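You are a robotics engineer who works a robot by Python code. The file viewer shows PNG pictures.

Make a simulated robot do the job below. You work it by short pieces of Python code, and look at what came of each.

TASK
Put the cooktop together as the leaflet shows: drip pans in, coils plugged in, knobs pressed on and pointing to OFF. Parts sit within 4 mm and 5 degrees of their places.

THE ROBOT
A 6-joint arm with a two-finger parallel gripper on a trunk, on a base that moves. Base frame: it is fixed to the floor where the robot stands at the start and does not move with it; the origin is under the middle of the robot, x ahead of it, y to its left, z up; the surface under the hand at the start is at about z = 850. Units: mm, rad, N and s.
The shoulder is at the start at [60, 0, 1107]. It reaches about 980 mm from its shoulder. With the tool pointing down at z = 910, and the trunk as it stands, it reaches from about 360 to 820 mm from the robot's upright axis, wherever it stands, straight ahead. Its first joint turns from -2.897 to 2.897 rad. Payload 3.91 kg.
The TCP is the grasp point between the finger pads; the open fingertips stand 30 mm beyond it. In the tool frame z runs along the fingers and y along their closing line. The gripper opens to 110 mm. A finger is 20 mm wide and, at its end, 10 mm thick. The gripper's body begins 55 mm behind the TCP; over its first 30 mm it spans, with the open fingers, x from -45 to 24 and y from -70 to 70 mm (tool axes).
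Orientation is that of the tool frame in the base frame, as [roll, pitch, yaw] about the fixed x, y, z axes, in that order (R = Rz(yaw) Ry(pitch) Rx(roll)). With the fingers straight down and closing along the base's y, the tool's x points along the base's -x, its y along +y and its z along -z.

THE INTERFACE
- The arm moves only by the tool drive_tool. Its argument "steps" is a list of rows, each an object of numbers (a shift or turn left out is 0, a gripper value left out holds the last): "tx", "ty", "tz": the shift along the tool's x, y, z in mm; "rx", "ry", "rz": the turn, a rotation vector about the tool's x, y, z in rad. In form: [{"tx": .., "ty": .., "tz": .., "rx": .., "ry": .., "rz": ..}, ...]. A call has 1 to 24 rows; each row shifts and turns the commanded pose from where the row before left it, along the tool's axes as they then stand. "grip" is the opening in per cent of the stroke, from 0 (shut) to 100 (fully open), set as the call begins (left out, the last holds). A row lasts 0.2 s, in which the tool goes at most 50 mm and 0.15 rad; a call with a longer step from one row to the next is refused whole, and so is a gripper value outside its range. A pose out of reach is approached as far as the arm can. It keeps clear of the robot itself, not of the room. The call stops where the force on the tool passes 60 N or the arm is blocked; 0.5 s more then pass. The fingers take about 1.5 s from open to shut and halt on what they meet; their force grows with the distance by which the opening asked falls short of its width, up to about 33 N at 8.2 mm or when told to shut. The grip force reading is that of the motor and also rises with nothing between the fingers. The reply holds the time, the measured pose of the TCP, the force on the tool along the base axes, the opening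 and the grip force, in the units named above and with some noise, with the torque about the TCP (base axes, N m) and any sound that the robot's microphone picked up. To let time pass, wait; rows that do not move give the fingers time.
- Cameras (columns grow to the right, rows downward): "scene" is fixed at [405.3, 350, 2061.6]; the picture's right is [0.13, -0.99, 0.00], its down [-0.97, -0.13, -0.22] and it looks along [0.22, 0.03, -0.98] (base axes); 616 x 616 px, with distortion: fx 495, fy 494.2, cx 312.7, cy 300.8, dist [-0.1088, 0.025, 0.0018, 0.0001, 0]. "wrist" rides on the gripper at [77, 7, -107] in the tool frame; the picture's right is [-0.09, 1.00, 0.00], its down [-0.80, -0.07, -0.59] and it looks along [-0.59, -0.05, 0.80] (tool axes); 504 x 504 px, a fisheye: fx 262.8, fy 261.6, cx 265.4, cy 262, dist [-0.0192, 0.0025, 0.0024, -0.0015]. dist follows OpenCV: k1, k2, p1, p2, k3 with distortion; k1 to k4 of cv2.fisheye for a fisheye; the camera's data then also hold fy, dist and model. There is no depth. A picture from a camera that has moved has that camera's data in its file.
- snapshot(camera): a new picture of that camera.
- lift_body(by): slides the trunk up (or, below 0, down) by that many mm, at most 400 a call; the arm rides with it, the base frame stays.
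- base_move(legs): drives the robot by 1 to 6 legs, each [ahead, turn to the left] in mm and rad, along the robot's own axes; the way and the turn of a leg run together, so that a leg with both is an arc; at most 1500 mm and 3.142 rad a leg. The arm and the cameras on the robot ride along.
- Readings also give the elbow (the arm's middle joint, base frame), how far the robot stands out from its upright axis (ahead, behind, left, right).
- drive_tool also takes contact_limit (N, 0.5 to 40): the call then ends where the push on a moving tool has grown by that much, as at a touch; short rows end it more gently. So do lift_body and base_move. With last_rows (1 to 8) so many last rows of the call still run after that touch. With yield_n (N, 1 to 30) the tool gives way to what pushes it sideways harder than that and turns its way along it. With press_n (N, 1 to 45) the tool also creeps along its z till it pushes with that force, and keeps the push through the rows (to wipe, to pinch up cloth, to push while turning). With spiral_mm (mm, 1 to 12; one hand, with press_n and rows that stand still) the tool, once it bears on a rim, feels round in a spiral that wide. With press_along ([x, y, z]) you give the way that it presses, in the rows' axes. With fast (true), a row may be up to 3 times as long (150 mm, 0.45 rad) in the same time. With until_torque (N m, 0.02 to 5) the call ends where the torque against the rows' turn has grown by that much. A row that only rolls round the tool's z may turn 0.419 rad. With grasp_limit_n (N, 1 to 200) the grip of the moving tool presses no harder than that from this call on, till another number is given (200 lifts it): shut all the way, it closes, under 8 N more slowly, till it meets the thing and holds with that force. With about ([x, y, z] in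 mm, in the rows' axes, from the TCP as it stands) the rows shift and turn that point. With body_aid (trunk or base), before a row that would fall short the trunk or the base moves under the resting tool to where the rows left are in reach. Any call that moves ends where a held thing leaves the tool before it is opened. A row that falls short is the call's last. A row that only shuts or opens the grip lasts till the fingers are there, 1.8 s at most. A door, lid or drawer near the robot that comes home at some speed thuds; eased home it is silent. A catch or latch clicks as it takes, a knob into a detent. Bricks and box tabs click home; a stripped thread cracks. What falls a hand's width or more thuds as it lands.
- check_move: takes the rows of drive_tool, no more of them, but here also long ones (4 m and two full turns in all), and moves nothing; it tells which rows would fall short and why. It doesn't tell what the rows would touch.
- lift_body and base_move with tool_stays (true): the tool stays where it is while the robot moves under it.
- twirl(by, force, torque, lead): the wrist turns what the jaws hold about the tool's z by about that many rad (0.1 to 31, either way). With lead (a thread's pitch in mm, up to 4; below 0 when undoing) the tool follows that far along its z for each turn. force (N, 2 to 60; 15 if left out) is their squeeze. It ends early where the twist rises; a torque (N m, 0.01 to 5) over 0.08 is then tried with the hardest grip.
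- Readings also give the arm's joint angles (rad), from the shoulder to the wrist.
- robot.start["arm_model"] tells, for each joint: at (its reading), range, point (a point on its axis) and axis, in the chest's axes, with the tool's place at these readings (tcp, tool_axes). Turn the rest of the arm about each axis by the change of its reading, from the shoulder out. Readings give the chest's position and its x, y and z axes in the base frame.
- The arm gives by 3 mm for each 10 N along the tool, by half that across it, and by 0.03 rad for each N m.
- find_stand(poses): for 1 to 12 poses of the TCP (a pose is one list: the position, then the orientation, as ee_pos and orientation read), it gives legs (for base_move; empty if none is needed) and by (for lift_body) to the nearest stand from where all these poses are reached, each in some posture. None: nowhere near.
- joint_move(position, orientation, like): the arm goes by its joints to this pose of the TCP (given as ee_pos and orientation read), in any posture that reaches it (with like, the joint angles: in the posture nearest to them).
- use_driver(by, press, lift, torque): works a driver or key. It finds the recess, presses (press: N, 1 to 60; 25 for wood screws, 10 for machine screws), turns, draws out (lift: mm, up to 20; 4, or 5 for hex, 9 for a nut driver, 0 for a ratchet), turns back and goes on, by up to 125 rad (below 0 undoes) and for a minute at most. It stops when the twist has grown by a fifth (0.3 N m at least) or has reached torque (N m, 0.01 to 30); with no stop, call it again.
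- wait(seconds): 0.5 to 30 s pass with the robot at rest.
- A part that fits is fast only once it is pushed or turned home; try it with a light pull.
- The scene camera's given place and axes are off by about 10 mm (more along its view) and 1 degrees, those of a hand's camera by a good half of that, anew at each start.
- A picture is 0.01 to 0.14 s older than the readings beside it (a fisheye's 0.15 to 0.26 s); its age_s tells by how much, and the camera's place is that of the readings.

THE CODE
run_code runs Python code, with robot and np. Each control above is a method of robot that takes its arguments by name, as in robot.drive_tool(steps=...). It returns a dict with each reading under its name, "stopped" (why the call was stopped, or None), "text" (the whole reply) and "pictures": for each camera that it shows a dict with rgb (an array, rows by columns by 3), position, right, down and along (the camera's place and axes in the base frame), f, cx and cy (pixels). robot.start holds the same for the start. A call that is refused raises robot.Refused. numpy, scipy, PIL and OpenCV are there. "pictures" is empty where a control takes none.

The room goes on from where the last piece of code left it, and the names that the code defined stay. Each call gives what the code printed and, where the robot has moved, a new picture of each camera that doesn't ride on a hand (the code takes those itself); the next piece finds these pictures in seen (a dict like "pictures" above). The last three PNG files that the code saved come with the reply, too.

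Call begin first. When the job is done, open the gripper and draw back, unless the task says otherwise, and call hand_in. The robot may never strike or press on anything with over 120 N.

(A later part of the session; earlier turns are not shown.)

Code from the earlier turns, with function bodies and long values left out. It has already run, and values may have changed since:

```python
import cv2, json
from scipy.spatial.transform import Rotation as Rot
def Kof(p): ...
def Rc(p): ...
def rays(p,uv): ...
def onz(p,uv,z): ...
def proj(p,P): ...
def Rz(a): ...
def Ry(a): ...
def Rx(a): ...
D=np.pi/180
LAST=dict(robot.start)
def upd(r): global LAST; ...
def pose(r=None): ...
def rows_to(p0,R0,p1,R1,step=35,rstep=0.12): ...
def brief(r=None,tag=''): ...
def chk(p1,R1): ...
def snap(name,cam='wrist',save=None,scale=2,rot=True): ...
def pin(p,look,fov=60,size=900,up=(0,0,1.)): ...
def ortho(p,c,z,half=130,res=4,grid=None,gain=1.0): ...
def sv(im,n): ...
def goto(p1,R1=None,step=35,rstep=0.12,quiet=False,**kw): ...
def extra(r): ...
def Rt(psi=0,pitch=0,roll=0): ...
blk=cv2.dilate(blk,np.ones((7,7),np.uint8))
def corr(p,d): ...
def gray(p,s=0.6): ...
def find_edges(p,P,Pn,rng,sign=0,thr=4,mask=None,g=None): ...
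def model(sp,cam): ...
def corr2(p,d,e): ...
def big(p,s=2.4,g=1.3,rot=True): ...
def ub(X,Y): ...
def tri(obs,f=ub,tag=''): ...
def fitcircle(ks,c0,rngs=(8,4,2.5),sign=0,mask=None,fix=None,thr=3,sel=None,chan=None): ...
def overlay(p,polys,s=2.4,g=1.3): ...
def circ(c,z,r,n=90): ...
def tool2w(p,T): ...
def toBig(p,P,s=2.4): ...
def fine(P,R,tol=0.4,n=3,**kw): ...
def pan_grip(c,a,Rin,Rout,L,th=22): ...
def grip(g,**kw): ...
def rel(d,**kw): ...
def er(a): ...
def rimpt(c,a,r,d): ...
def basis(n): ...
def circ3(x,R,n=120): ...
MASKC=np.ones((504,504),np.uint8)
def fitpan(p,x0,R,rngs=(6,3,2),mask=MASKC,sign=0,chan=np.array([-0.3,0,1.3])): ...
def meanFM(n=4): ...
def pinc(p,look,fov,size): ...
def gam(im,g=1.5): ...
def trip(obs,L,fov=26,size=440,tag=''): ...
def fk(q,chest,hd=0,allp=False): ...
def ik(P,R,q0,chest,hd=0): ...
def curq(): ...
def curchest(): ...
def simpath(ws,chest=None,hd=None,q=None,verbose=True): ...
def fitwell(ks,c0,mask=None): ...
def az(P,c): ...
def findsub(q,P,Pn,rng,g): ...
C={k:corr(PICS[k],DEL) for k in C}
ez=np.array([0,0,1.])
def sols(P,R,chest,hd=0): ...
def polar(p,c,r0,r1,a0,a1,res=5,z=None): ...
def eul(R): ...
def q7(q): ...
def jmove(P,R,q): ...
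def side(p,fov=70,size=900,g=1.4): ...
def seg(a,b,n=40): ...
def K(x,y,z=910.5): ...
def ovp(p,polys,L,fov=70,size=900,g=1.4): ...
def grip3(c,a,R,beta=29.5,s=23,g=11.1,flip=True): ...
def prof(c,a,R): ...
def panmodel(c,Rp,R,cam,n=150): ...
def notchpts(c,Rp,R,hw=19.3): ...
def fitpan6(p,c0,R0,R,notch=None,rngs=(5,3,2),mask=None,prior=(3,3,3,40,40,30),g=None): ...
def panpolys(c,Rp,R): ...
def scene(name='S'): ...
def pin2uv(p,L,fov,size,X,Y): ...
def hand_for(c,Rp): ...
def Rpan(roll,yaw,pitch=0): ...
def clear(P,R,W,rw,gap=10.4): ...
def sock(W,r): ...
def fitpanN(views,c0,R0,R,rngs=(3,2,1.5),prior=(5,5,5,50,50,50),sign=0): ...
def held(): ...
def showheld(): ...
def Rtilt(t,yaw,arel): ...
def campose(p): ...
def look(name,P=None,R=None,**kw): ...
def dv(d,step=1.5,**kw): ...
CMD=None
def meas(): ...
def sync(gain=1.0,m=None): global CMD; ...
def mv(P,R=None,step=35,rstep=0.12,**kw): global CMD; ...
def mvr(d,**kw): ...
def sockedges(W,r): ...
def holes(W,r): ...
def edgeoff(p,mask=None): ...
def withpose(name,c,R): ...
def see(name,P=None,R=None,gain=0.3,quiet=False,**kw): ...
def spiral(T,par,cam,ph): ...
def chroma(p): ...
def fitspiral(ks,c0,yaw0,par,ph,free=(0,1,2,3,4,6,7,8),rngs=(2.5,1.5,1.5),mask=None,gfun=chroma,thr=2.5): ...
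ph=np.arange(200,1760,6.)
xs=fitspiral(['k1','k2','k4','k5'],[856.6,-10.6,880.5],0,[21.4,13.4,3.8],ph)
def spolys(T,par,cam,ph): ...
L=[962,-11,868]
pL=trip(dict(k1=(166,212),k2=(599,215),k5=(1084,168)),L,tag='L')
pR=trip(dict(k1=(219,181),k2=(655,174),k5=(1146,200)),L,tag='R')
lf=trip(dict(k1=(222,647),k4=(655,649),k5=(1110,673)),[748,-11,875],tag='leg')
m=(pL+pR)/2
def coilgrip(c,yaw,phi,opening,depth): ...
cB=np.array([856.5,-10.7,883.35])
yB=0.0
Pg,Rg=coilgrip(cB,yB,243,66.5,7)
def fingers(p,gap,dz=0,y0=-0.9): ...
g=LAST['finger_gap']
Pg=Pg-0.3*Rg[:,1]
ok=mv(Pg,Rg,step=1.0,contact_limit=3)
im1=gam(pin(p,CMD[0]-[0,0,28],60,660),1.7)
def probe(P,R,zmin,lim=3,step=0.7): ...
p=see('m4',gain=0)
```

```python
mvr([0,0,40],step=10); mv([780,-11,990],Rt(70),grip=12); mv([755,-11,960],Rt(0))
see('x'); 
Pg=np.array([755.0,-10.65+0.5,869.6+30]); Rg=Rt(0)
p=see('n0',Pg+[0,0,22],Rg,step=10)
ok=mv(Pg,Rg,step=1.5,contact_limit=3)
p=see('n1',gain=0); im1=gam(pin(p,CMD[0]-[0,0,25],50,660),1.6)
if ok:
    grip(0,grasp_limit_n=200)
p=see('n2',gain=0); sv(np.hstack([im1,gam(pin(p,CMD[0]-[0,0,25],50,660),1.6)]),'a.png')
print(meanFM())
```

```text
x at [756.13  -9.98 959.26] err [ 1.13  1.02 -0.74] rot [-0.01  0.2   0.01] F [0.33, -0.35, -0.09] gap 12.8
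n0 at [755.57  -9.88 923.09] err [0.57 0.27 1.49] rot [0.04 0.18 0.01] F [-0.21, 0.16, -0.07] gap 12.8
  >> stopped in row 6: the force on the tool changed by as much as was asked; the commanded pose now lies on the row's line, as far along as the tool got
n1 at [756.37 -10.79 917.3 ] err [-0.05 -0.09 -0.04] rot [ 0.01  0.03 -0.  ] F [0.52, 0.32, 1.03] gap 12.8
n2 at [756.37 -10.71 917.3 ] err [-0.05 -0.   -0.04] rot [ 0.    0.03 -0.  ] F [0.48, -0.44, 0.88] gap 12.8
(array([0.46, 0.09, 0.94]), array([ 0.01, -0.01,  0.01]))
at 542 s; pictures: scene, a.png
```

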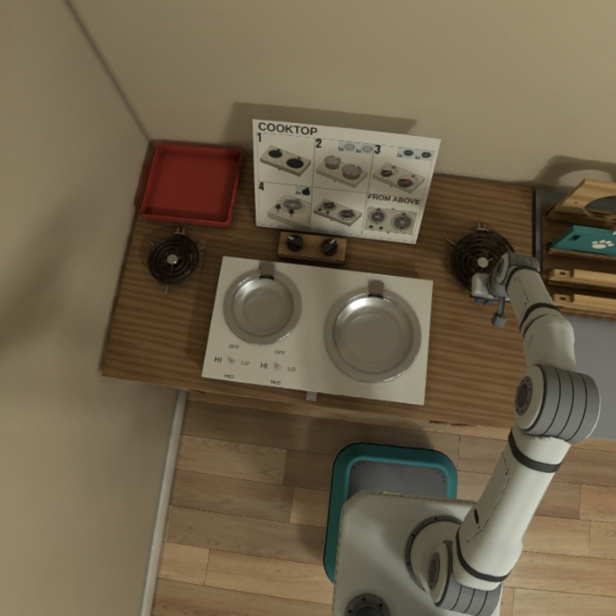

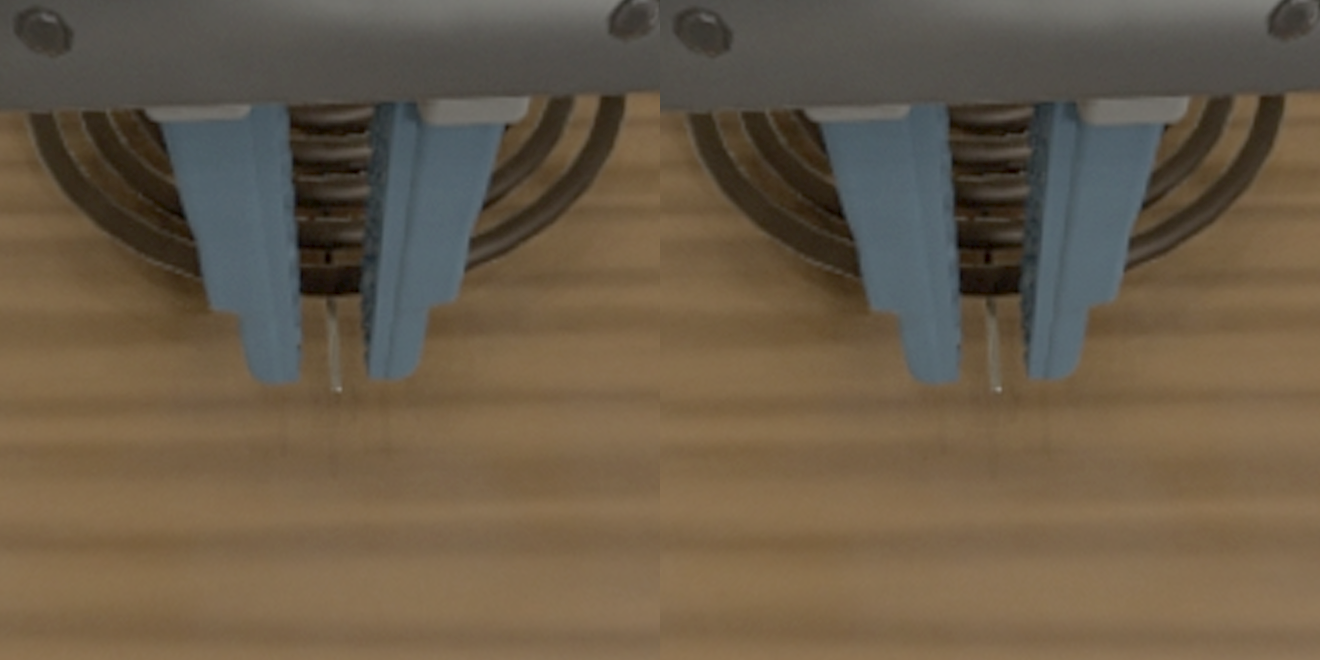

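```python
for x in (752.8,750.8,748.5):
    mvr([0,0,4],step=2)
    Pg=np.array([x,-10.6,869.6+30])
    see('x',Pg+[0,0,20],Rg,step=3,gain=0.5)
    ok=mv(Pg,Rg,step=1.5,contact_limit=3)
    if ok: break
p=see('n1',gain=0.3); im1=gam(pin(p,CMD[0]-[0,0,25],50,660),1.6)
if ok:
    grip(0,grasp_limit_n=200)
p=see('n2',gain=0); sv(np.hstack([im1,gam(pin(p,CMD[0]-[0,0,25],50,660),1.6)]),'a.png')
print(meanFM())
```

```text
x at [753.28  -9.27 918.48] err [ 0.48  1.33 -1.12] rot [-0.15  0.28 -0.08] F [-0.51, 0.1, -0.07] gap 12.8
n1 at [752.81 -10.06 899.42] err [ 0.01  0.54 -0.18] rot [ 0.09 -0.22 -0.03] F [0.55, -0.06, -0.11] gap 12.8
  >> mean force: [0.12, 0.04, -0.17]
grip p [752.5 -11.  898.6] rpy [ 0.32 -0.11 -0.03] F [0.6, 0.9, 0.0] M [-0.05, 0.01, 0.04] gap 1.5 ff 32.9 stop None
n2 at [753.32 -10.26 898.12] err [ 0.52  0.17 -1.43] rot [ 0.2  -0.16  0.01] F [0.16, 0.64, -0.09] gap 1.5
(array([ 0.01,  0.38, -0.01]), array([-0.05,  0.02,  0.05]))
at 551 s; pictures: scene, a.png
```

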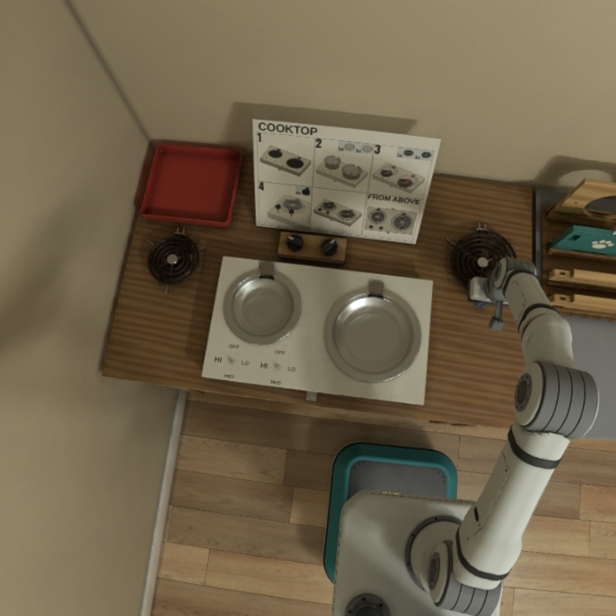

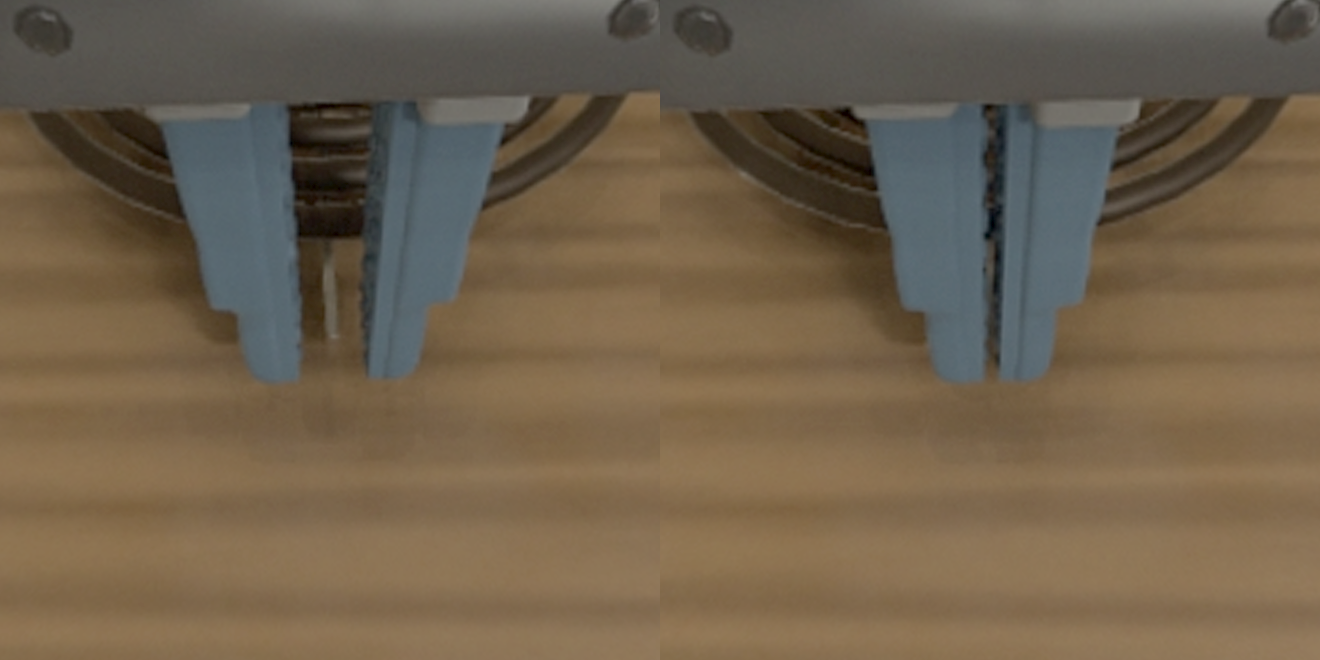

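```python
ims=[]
for i in range(4):
    mvr([0,0,2],step=1)
    F,M=meanFM(4); print(CMD[0],F,M*1000,LAST['finger_gap'])
    p=see('n%d'%(3+i),gain=0,quiet=True); ims.append(gam(pin(p,CMD[0]-[-10,0,15],60,660),1.6)[150:480])
sv(np.vstack([np.hstack(ims[:2]),np.hstack(ims[2:])]),'a.png')
```

```text
[752.8  -10.44 901.55] [-0.08  0.35 -2.15] [-25. 235.  25.] 1.5
[752.8  -10.44 903.55] [-0.14  0.15 -2.6 ] [-47.5 272.5  22.5] 1.5
[752.8  -10.44 905.55] [ 0.08  0.23 -2.74] [-20.  257.5  35. ] 1.5
[752.8  -10.44 907.55] [-0.04  0.03 -2.44] [-37.5 257.5  17.5] 1.5
at 564 s; pictures: scene, a.png
```

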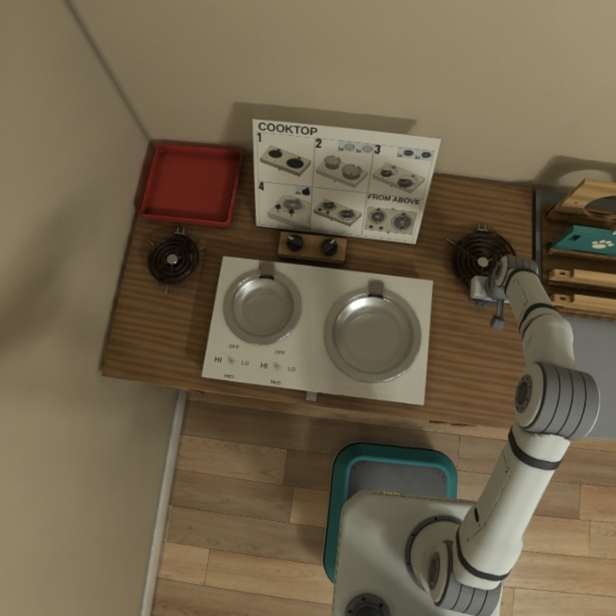

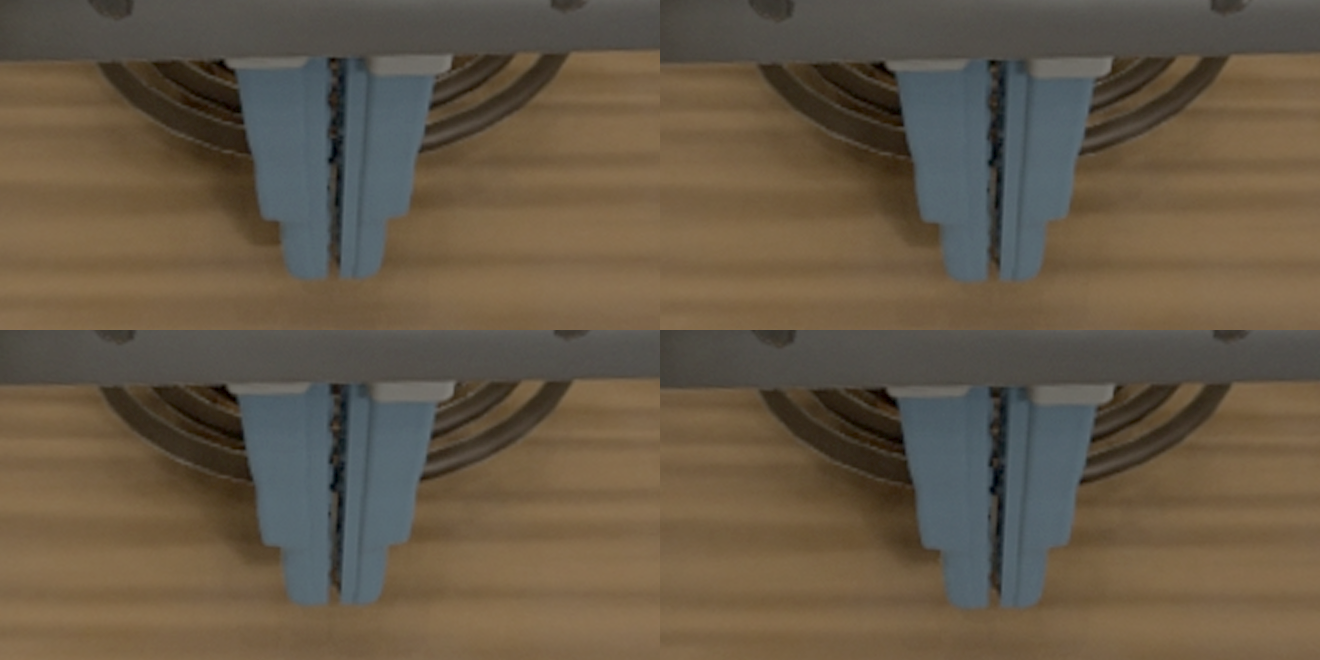

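```python
MASKL=np.ones((504,504),np.uint8); MASKL[blk>0]=0
cv2.fillPoly(MASKL,[np.array([(0,504),(50,470),(58,430),(78,365),(95,318),(232,313),(243,240),(254,212),(292,212),(303,240),(317,305),(452,294),(480,345),(504,390),(504,504)])],0)
def inhand(k,c0,R0,par,ph,free=(0,1,2,3,4)):
    p=C[k]; c,R=p['tcp']; w=c+R@c0; e=Rot.from_matrix(R@R0).as_euler('xyz')/D
    x=fitspiral([k],w,e[2],par,ph,free=free,mask=MASKL,thr=2)
    return x
mvr([0,0,6],step=1); F,M=meanFM(4); print(CMD[0],F,M*1000)
see('n7',gain=0); upd(robot.wait(seconds=8)); see('n8',gain=0); print(meanFM(4))
def tubepos(k):
    g=chroma(C[k]); out=[]
    for u in (190,215,330,355):
        col=g[255:312,u-1:u+2].mean(1); d=-np.diff(col); i=d.argmax(); w=np.maximum(d[max(i-2,0):i+3],0); out.append(255+max(i-2,0)+(w*np.arange(len(w))).sum()/w.sum())
    return np.array(out)
for k in ['n2','n3','n4','n5','n6','n7','n8']: print(k,tubepos(k))
sv(np.vstack([big(C[k],3,1.7)[30:260,350:1050] for k in ('n2','n4','n6','n7','n8')]),'a.png')
q=scene(); sv(ortho(q,[857,-11],897,130,4,20,1.5),'b.png')
```

```text
[752.8  -10.44 913.55] [-0.14  0.02 -2.62] [-45. 275.  15.]
n7 at [751.53 -11.44 913.76] err [-1.28 -1.    0.22] rot [ 0.36 -0.06 -0.13] F [-0.36, -0.06, -2.34] gap 1.5
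n8 at [751.5  -11.44 913.82] err [-1.3  -1.    0.27] rot [ 0.36 -0.1  -0.12] F [0.05, 0.22, -2.39] gap 1.5
(array([ 0.09, -0.09, -2.39]), array([-0.03,  0.23, -0.02]))
n2 [297.9  301.1  304.39 283.76]
n3 [297.78 301.02 304.34 283.93]
n4 [297.84 300.5  304.03 283.48]
n5 [297.16 299.91 290.89 283.01]
n6 [296.77 280.23 290.61 282.47]
n7 [294.24 278.78 271.53 281.23]
n8 [294.87 278.78 271.37 281.18]
at 578 s; pictures: scene, a.png, b.png
```

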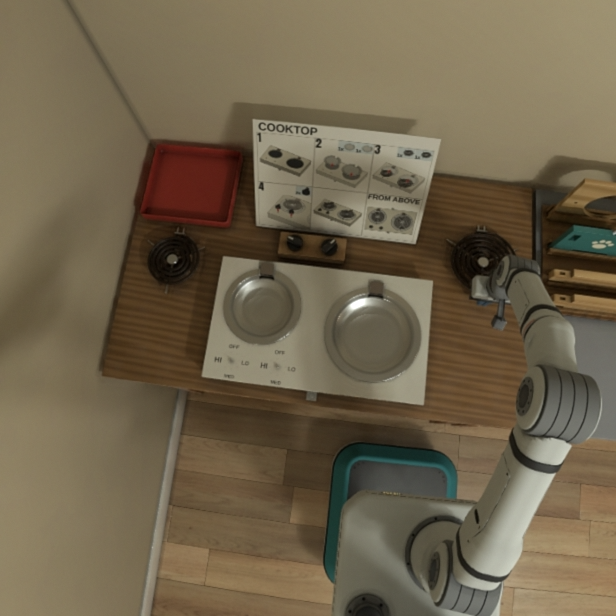

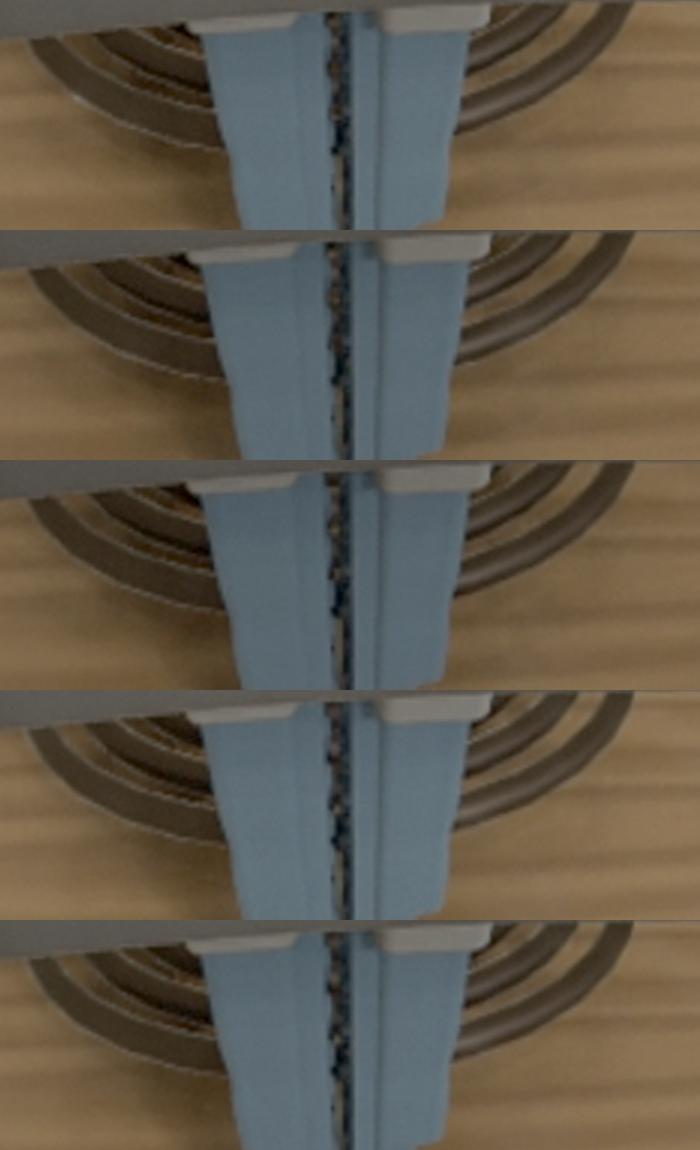

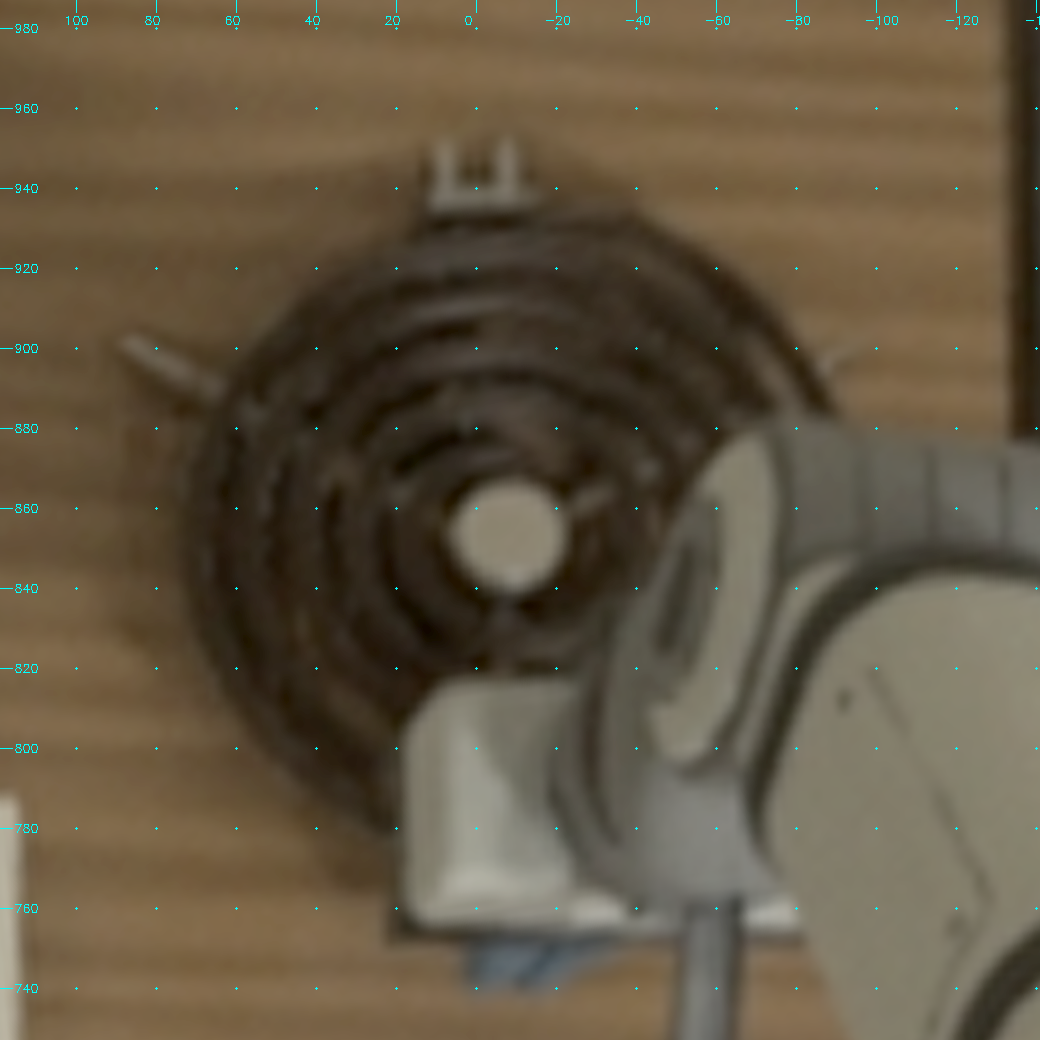

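```python
mv([752.8,-10.44,900.0],step=1); print(meanFM(2))
grip(12)
mvr([0,0,60],step=10)
def leggrip(c,yaw,Rd,th,s,flip=False,m=0.8):
    "c: centre of the coil's underside; Rd: radius of its solid rim; th: lean from upright; s: tip past the rim corner"
    e=er(yaw+180); tz=-np.sin(th*D)*e-np.cos(th*D)*ez; n=np.cos(th*D)*e-np.sin(th*D)*ez
    P=np.array(c,float)+Rd*e+(10+m)*n+(s-30)*tz
    tx=-n if flip else n
    return P,np.stack([tx,np.cross(tz,tx),tz],1)
th=57
for cx in (110,40,0,-40):
    ch=np.array([cx,50,1127.])
    ws=[leggrip([856.5,-10.6,879.8],0,92.7,th,14),leggrip([856.5,-10.6,960],0,92.7,th,14),leggrip([740,120,960],0,92.7,th,14),leggrip([615,252,960],0,92.7,th,14),leggrip([615,252,935],0,92.7,th-5,14)]
    for q in sols(*ws[0],ch,0.026):
        if abs(q[3])<2.86 and abs(q[5])<3: print(cx,q); simpath(ws[1:],ch,0.026,q)
print(ws[0])
```

```text
(array([-1.  , -0.09,  1.64]), array([-0.05, -0.25,  0.02]))
  >> mean force: [0.38, -0.27, -0.67]
grip p [752.5 -11.1 900. ] rpy [ 0.21 -1.2   0.02] F [-0.3, -0.7, -0.3] M [0.01, -0.01, -0.02] gap 13.7 ff 0.1 stop None
110 [ 0.18  0.87  2.16 -0.17 -0.89  0.02]
[744.5  -10.6  959.66] q [ 0.18  0.66  2.22 -0.19 -0.74  0.06] margin 0.35 sing 0.74 err 0.0 wrist [ 573.  -11. 1071.]
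[628.   120.   959.66] q [-0.21  0.58  2.55  0.24 -0.98 -0.  ] margin 0.02 sing 0.79 err 0.0 wrist [ 456.  120. 1071.]
[503.   252.   959.66] q [-0.87  0.57  2.65  0.86 -1.04  0.07] margin -0.09 sing 1.01 err 0.0 wrist [ 331.  252. 1071.]
[503.04 252.   936.34] q [-0.84  0.61  2.62  0.81 -0.97  0.08] margin -0.07 sing 0.97 err 0.0 wrist [ 342.  252. 1063.]
40 [ 0.16  0.92  1.95 -0.16 -0.73  0.05]
[744.5  -10.6  959.66] q [ 0.16  0.74  2.   -0.2  -0.6   0.09] margin 0.56 sing 0.60 err 0.0 wrist [ 573.  -11. 1071.]
[628.   120.   959.66] q [-0.16  0.62  2.35  0.22 -0.83 -0.04] margin 0.21 sing 0.65 err 0.0 wrist [ 456.  120. 1071.]
[503.   252.   959.66] q [-0.69  0.59  2.51  0.73 -0.96 -0.03] margin 0.05 sing 0.87 err 0.0 wrist [ 331.  252. 1071.]
[503.04 252.   936.34] q [-0.67  0.62  2.49  0.71 -0.88 -0.03] margin 0.06 sing 0.88 err 0.0 wrist [ 342.  252. 1063.]
0 [ 0.15  0.96  1.82 -0.17 -0.64  0.07]
[744.5  -10.6  959.66] q [ 0.15  0.79  1.87 -0.21 -0.52  0.11] margin 0.70 sing 0.52 err 0.0 wrist [ 573.  -11. 1071.]
[628.   120.   959.66] q [-0.15  0.66  2.24  0.21 -0.75 -0.06] margin 0.33 sing 0.57 err 0.0 wrist [ 456.  120. 1071.]
[503.   252.   959.66] q [-0.61  0.6   2.43  0.69 -0.91 -0.08] margin 0.14 sing 0.79 err 0.0 wrist [ 331.  252. 1071.]
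[503.04 252.   936.34] q [-0.59  0.64  2.4   0.67 -0.82 -0.09] margin 0.15 sing 0.82 err 0.0 wrist [ 342.  252. 1063.]
-40 [ 0.14  1.01  1.67 -0.18 -0.54  0.1 ]
[744.5  -10.6  959.66] q [ 0.14  0.85  1.72 -0.22 -0.43  0.14] margin 0.84 sing 0.43 err 0.0 wrist [ 573.  -11. 1071.]
[628.   120.   959.66] q [-0.13  0.7   2.11  0.21 -0.67 -0.08] margin 0.45 sing 0.48 err 0.0 wrist [ 456.  120. 1071.]
[503.   252.   959.66] q [-0.55  0.63  2.33  0.65 -0.85 -0.13] margin 0.24 sing 0.71 err 0.0 wrist [ 331.  252. 1071.]
[503.04 252.   936.34] q [-0.53  0.66  2.3   0.65 -0.76 -0.14] margin 0.25 sing 0.76 err 0.0 wrist [ 342.  252. 1063.]
(array([744.5 , -10.6 , 879.46]), array([[-0.54,  0.  ,  0.84],
       [ 0.  ,  1.  , -0.  ],
       [-0.84,  0.  , -0.54]]))
at 586 s; pictures: scene
```

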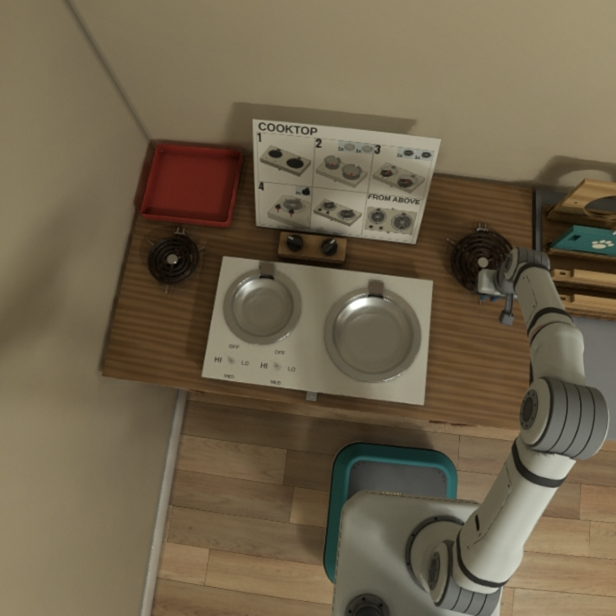

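```python
th=60
for ch in (np.array([0,400,1110.]),np.array([-30,400,1110.]),np.array([-20,450,1110.])):
    ws=[leggrip([856.5,-10.6,879.8],0,92.7,th,14,True),leggrip([856.5,-10.6,960],0,92.7,th,14,True),leggrip([740,120,960],0,92.7,th,14,True),leggrip([615,252,960],0,92.7,th,14,True),leggrip([615,252,935],0,92.7,th-6,14,True)]
    for q in sols(*ws[0],ch,0):
        if abs(q[3])<2.86 and abs(q[5])<3: print(ch,q); simpath(ws[1:],ch,0,q)
```

```text
[   0.  400. 1110.] [ 0.68  1.16  1.27 -1.25 -0.61 -2.34]
[744.54 -10.6  958.65] q [ 0.68  1.01  1.32 -1.38 -0.59 -2.18] margin 0.73 sing 0.59 err 0.0 wrist [ 567.  -11. 1061.]
[628.04 120.   958.65] q [ 0.62  0.73  1.99 -0.86 -0.73 -2.78] margin 0.23 sing 0.60 err 0.0 wrist [ 451.  120. 1061.]
[503.04 252.   958.65] q [ 0.51  0.56  2.52 -0.53 -1.   -3.11] margin -0.11 sing 0.77 err 0.0 wrist [ 326.  252. 1061.]
[503.01 252.   935.67] q [ 0.49  0.58  2.49 -0.51 -0.88 -3.1 ] margin -0.10 sing 0.88 err 0.0 wrist [ 337.  252. 1056.]
[   0.  400. 1110.] [0.68 1.16 1.27 1.89 0.61 0.8 ]
[744.54 -10.6  958.65] q [0.68 1.01 1.32 1.76 0.59 0.96] margin 0.98 sing 0.59 err 0.0 wrist [ 567.  -11. 1061.]
[628.04 120.   958.65] q [0.62 0.73 1.99 2.29 0.73 0.37] margin 0.57 sing 0.60 err 0.0 wrist [ 451.  120. 1061.]
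[503.04 252.   958.65] q [0.51 0.56 2.52 2.62 1.   0.03] margin 0.04 sing 0.77 err 0.0 wrist [ 326.  252. 1061.]
[503.01 252.   935.67] q [0.49 0.58 2.49 2.63 0.88 0.04] margin 0.06 sing 0.88 err 0.0 wrist [ 337.  252. 1056.]
[ -30.  400. 1110.] [ 0.65  1.21  1.15 -1.32 -0.57 -2.23]
[744.54 -10.6  958.65] q [ 0.65  1.07  1.2  -1.46 -0.56 -2.07] margin 0.85 sing 0.56 err 0.0 wrist [ 567.  -11. 1061.]
[628.04 120.   958.65] q [ 0.59  0.76  1.91 -0.86 -0.69 -2.73] margin 0.27 sing 0.57 err 0.0 wrist [ 451.  120. 1061.]
[503.04 252.   958.65] q [ 0.46  0.58  2.45 -0.5  -0.94 -3.08] margin -0.08 sing 0.72 err 0.0 wrist [ 326.  252. 1061.]
[503.01 252.   935.67] q [ 0.45  0.6   2.42 -0.5  -0.83 -3.07] margin -0.07 sing 0.83 err 0.0 wrist [ 337.  252. 1056.]
[ -30.  400. 1110.] [0.65 1.21 1.15 1.82 0.57 0.91]
[744.54 -10.6  958.65] q [0.65 1.07 1.2  1.68 0.56 1.07] margin 0.92 sing 0.56 err 0.0 wrist [ 567.  -11. 1061.]
[628.04 120.   958.65] q [0.59 0.76 1.91 2.28 0.69 0.41] margin 0.58 sing 0.57 err 0.0 wrist [ 451.  120. 1061.]
[503.04 252.   958.65] q [0.46 0.58 2.45 2.64 0.94 0.06] margin 0.12 sing 0.72 err 0.0 wrist [ 326.  252. 1061.]
[503.01 252.   935.67] q [0.45 0.6  2.42 2.65 0.83 0.07] margin 0.13 sing 0.83 err 0.0 wrist [ 337.  252. 1056.]
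[ -20.  450. 1110.] [ 0.72  1.27  1.   -1.5  -0.61 -2.07]
[744.54 -10.6  958.65] q [ 0.72  1.13  1.07 -1.61 -0.61 -1.93] margin 0.86 sing 0.61 err 0.0 wrist [ 567.  -11. 1061.]
[628.04 120.   958.65] q [ 0.68  0.79  1.83 -1.01 -0.69 -2.64] margin 0.36 sing 0.61 err 0.0 wrist [ 451.  120. 1061.]
[503.04 252.   958.65] q [ 0.61  0.59  2.4  -0.67 -0.92 -3.03] margin -0.03 sing 0.73 err 0.0 wrist [ 326.  252. 1061.]
[503.01 252.   935.67] q [ 0.59  0.61  2.37 -0.67 -0.81 -3.02] margin -0.03 sing 0.81 err 0.0 wrist [ 337.  252. 1056.]
[ -20.  450. 1110.] [0.72 1.27 1.   1.64 0.61 1.07]
[744.54 -10.6  958.65] q [0.72 1.13 1.07 1.53 0.61 1.21] margin 0.86 sing 0.61 err 0.0 wrist [ 567.  -11. 1061.]
[628.04 120.   958.65] q [0.68 0.79 1.83 2.13 0.69 0.5 ] margin 0.73 sing 0.61 err 0.0 wrist [ 451.  120. 1061.]
[503.04 252.   958.65] q [0.61 0.59 2.4  2.48 0.92 0.11] margin 0.17 sing 0.73 err 0.0 wrist [ 326.  252. 1061.]
[503.01 252.   935.67] q [0.59 0.61 2.37 2.48 0.81 0.12] margin 0.18 sing 0.81 err 0.0 wrist [ 337.  252. 1056.]
at 586 s; pictures: none, as the robot has not moved
```

```python
mv([720,0,1080],Rt(0)); mv([570,30,1180],Rt(0))
r=upd(robot.base_move(legs=[[-130,0],[0,-np.pi/2-0.026],[-380,0],[0,np.pi/2]])); print(r['robot x, y, heading'],r['chest position'],extra(r)); brief()
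sync()
q=scene(); sv(ortho(q,[857,-11],885,130,4,20,1.5),'b.png')
mv([560,250,1120],Rt(-90)); mv([640,50,1060],Rt(-180)); print(LAST['joint angles'])
P,R=leggrip([856.5,-10.6,879.8],0,92.7,60,14,True)
simpath([(P-45*R[:,2]+[0,0,50],R),(P,R)])
```

```text
[-18.1, 418.8, -0.023] [-19.5, 419.5, 1110.6] 
 p [ 438.8  376.4 1178.7] rpy [ 0.21 -0.29 -2.55] F [0.3, -0.2, -0.2] M [0.01, -0.02, 0.0] gap 13.7 ff 0.1 stop None
[0.527, 0.902, 0.0, 0.942, 0.0, 1.302, 2.588]
[705.57 -10.6  950.95] q [0.7  1.02 1.34 1.76 0.62 0.93] margin 0.45 sing 0.52 err 0.0 wrist [ 528.  -11. 1053.]
[744.54 -10.6  878.45] q [0.66 1.21 1.14 1.79 0.59 0.93] margin 0.85 sing 0.59 err 0.0 wrist [567. -11. 981.]
at 609 s; pictures: scene, b.png
```

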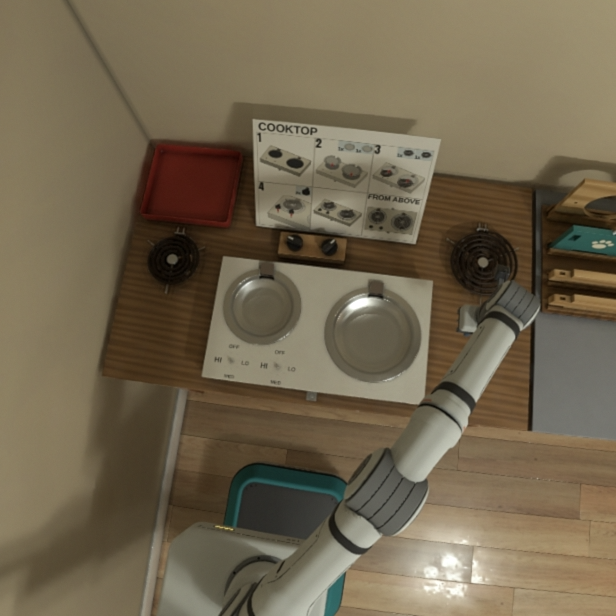

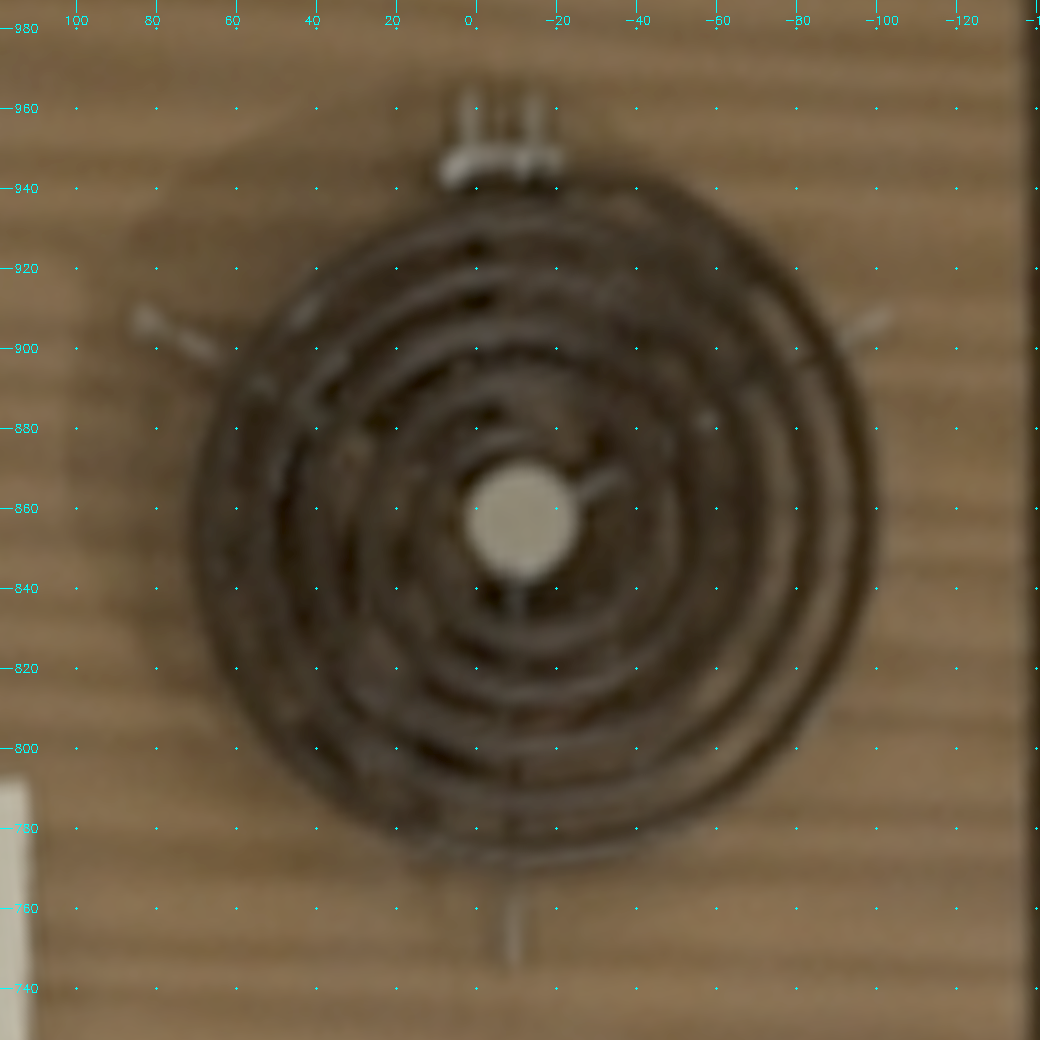

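```python
Pg,Rg=P,R
see('x',Pg-45*Rg[:,2]+[0,0,50],Rg,gain=0.5)
p=see('o1',Pg-45*Rg[:,2],Rg,step=10,gain=0.4)
PAR=xs[6:].copy()
x=fitspiral(['o1'],cB,0,PAR,ph,free=(0,1),mask=MASKC,rngs=(3,2,1.5))
def coilpolys(c,R,cam,par=None,Rl=109,pe=1770):
    par=PAR if par is None else par
    out=spolys((c,R),par,cam,np.arange(-20,pe,10.))
    for a in (60,180,300): out.append(np.array([er(a)*r+[0,0,-3.7] for r in np.linspace(Rl-24,Rl,7)])@R.T+c)
    for y in (8,-8): out.append(np.array([(r,y,-13.9) for r in np.linspace(Rl-10,Rl+5.3,5)])@R.T+c)
    return out
sv(ovp(p,coilpolys(x[:3],Rz(0),p['position'])+fingers(p,LAST['finger_gap']),[820,-11,880],80,1200,1.6),'a.png')
```

```text
x at [704.64 -11.25 949.68] err [-0.94 -0.65 -1.27] rot [-0.03 -0.24  0.04] F [-0.02, -0.31, 0.22] gap 13.7
o1 at [705.93 -10.84 900.64] err [ 0.36 -0.24 -0.3 ] rot [0.05 0.24 0.08] F [-0.19, -0.2, -0.09] gap 13.7
[856.98 -11.97 883.35   0.     0.     0.    21.68  13.58   3.62] 331 0.5
at 613 s; pictures: scene, a.png
```

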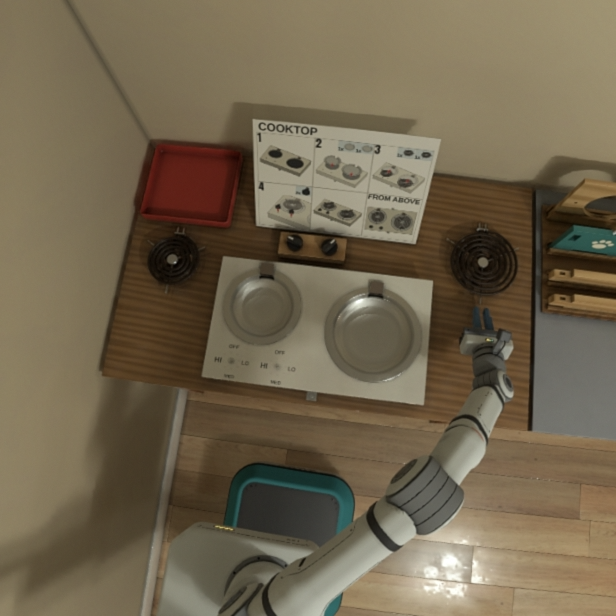

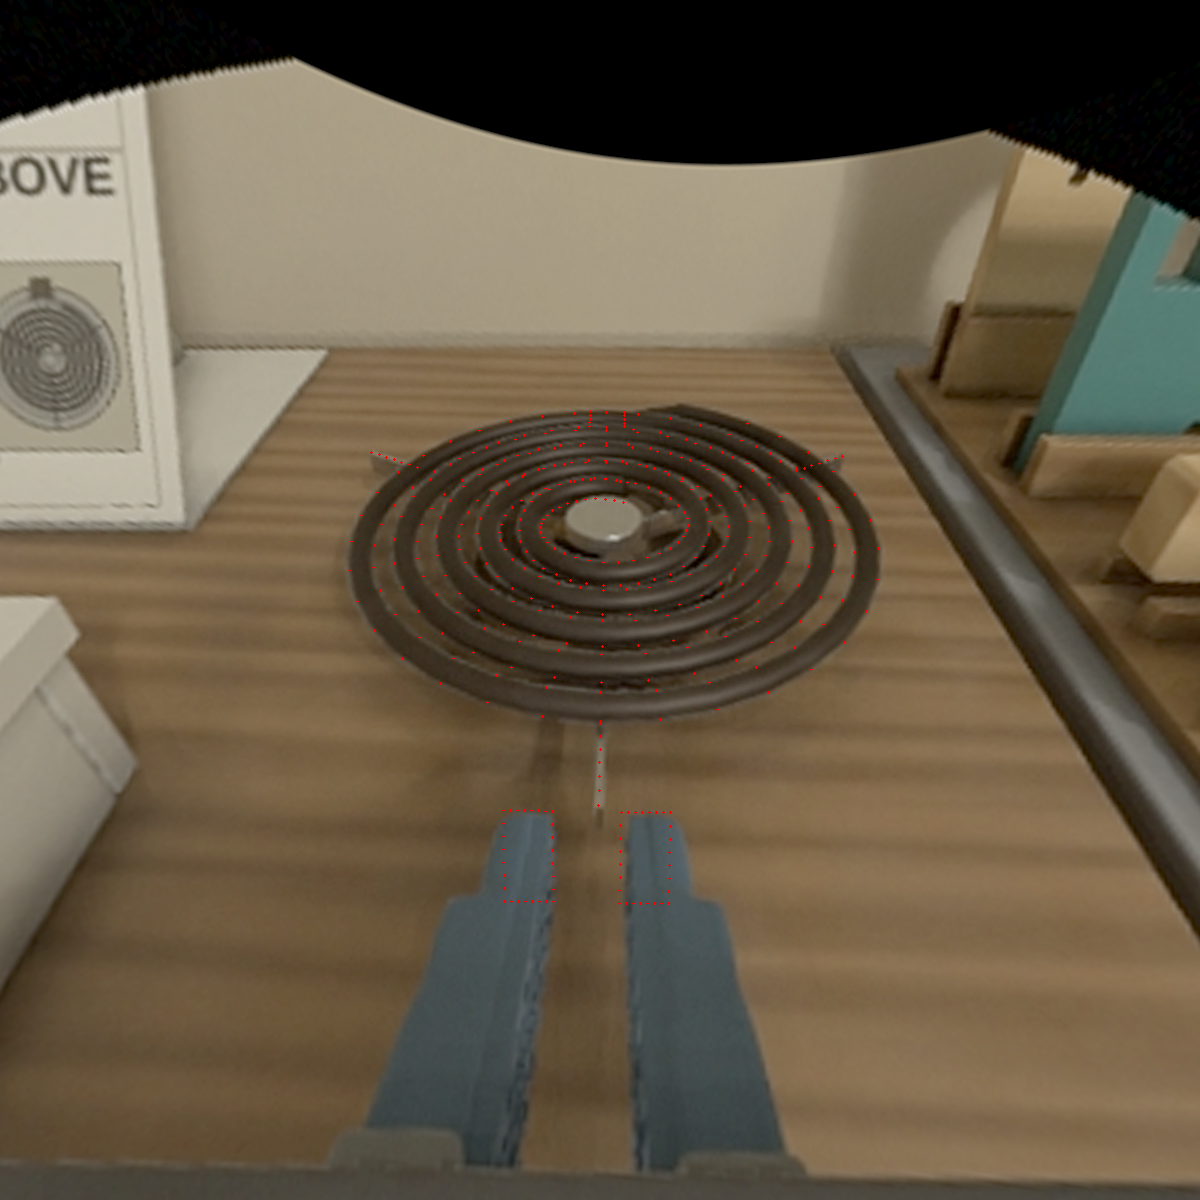

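```python
Pg,Rg=leggrip([857,-12.4,879.8],0,92.7,60,14,True,m=1.0)
mv(Pg-20*Rg[:,2],Rg,step=5); see('x',gain=0.3)
ok=mv(Pg,Rg,step=1.5,contact_limit=2.5)
p=see('o2',gain=0.3); print(ok)
ims=[gam(pin(p,CMD[0]+[75,0,0],70,660),1.6)]
if ok:
    grip(0,grasp_limit_n=200); p=see('o3',gain=0)
    for i,dz in enumerate((2,3,4,5)):
        mvr([0,0,dz],step=1)
        F,M=meanFM(4); print(CMD[0],F,M*1000,LAST['finger_gap'])
        p=see('o%d'%(4+i),gain=0,quiet=True)
    ims.append(gam(pin(p,CMD[0]+[75,0,0],70,660),1.6))
    for k in ('o3','o4','o5','o6','o7'):
        g=gray(C[k]); sub=g[60:200,240:300]; m=sub>np.percentile(sub,99.5)*0.8; yy,xx=np.nonzero(m); print(k,xx.mean().round(2),yy.mean().round(2),m.sum())
sv(np.hstack(ims),'a.png')
```

```text
x at [727.88 -10.63 889.73] err [0.26 1.77 1.45] rot [0.12 0.26 0.05] F [0.26, 0.19, -0.05] gap 13.7
o2 at [743.99 -11.77 878.61] err [-0.95  0.63  0.34] rot [ 0.08 -0.26 -0.  ] F [0.56, 0.12, 0.07] gap 13.7
True
  >> mean force: [-0.43, 0.07, -0.12]
grip p [744.4 -12.4 878.9] rpy [ -0.21  60.28 179.83] F [0.5, -0.2, -0.7] M [0.01, -0.03, 0.02] gap 1.9 ff 32.8 stop None
o3 at [744.23 -11.74 878.29] err [-0.43  0.47 -0.09] rot [ 0.04 -0.15  0.05] F [-0.1, 0.12, 0.09] gap 1.9
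[744.66 -12.21 880.38] [-0.24  0.08 -2.44] [-17.5 287.5  10. ] 1.9
[744.66 -12.21 883.38] [ 0.02 -0.17 -3.44] [-10.  387.5 -15. ] 1.9
[744.66 -12.21 887.38] [ 0.01  0.01 -3.49] [  5.  415.    7.5] 1.9
[744.66 -12.21 892.38] [-0.2  -0.07 -3.5 ] [  0.  397.5  -2.5] 1.9
o3 26.85 47.71 596
o4 27.08 49.45 572
o5 27.19 46.31 620
o6 26.39 42.75 679
o7 25.49 46.72 614
at 635 s; pictures: scene, a.png
```

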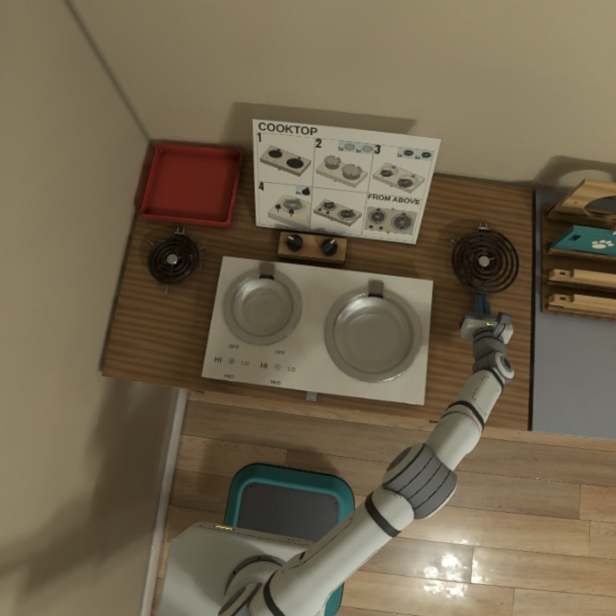

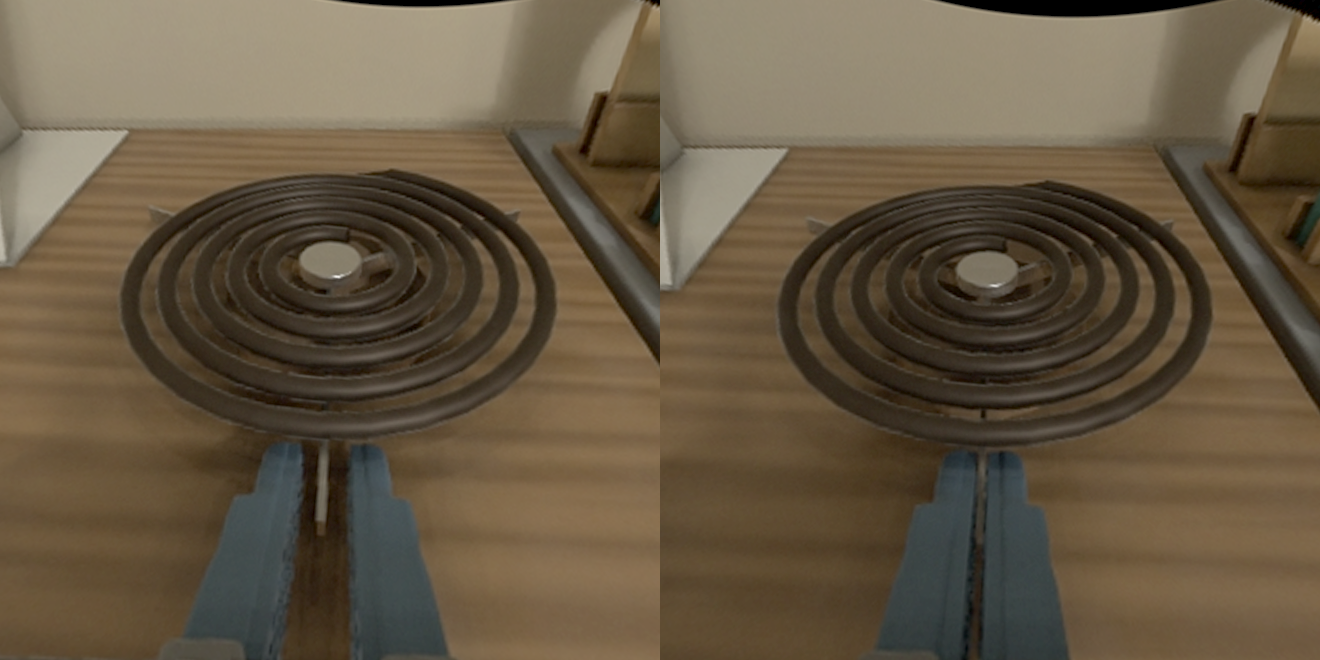

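```python
def capuv(k,uv0):
    g=gray(C[k]); u,v=int(uv0[0]),int(uv0[1]); sub=g[v-16:v+17,u-22:u+23]; t=(np.percentile(sub,90)+np.percentile(sub,30))/2
    n,lab=cv2.connectedComponents((sub>t).astype(np.uint8)); m=lab==lab[16,22]; yy,xx=np.nonzero(m); return np.array([xx.mean()+u-22,yy.mean()+v-16]),m.sum()
uv0=proj(C['o3'],[[857,-12,885]])[0]
upd(robot.wait(seconds=10)); see('o8',gain=0)
for k in ('o2','o3','o4','o5','o6','o7','o8'): print(k,capuv(k,uv0))
x3=fitspiral(['o3'],[857,-12,883.35],0,PAR,ph,free=(0,1,2,3,4),mask=MASKL,rngs=(2,1.5,1.5))
p=withpose('o8',*CMD)
x8=fitspiral(['o8'],[857,-12,896],0,PAR,ph,free=(0,1,2,3,4),mask=MASKL,rngs=(2,1.5,1.5))
sv(ovp(p,coilpolys(x8[:3],Rot.from_euler('xyz',x8[3:6]*D).as_matrix(),p['position']),[830,-11,890],70,1100,1.6),'a.png')
```

```text
o8 at [743.68 -10.99 890.44] err [-0.98  1.22 -1.93] rot [0.04 0.54 0.01] F [0.1, 0.07, -3.53] gap 1.9
o2 (array([264.17, 116.78]), np.int64(537))
o3 (array([264.49, 116.5 ]), np.int64(547))
o4 (array([264.55, 116.49]), np.int64(547))
o5 (array([264.75, 117.56]), np.int64(538))
o6 (array([264.7 , 117.78]), np.int64(532))
o7 (array([265.09, 118.29]), np.int64(555))
o8 (array([264.8 , 118.17]), np.int64(532))
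[856.36 -11.25 883.18  -0.04  -0.51   0.    21.68  13.58   3.62] 340 0.28
[856.74 -11.8  895.31  -0.08   0.74   0.    21.68  13.58   3.62] 380 0.26
at 645 s; pictures: scene, a.png
```

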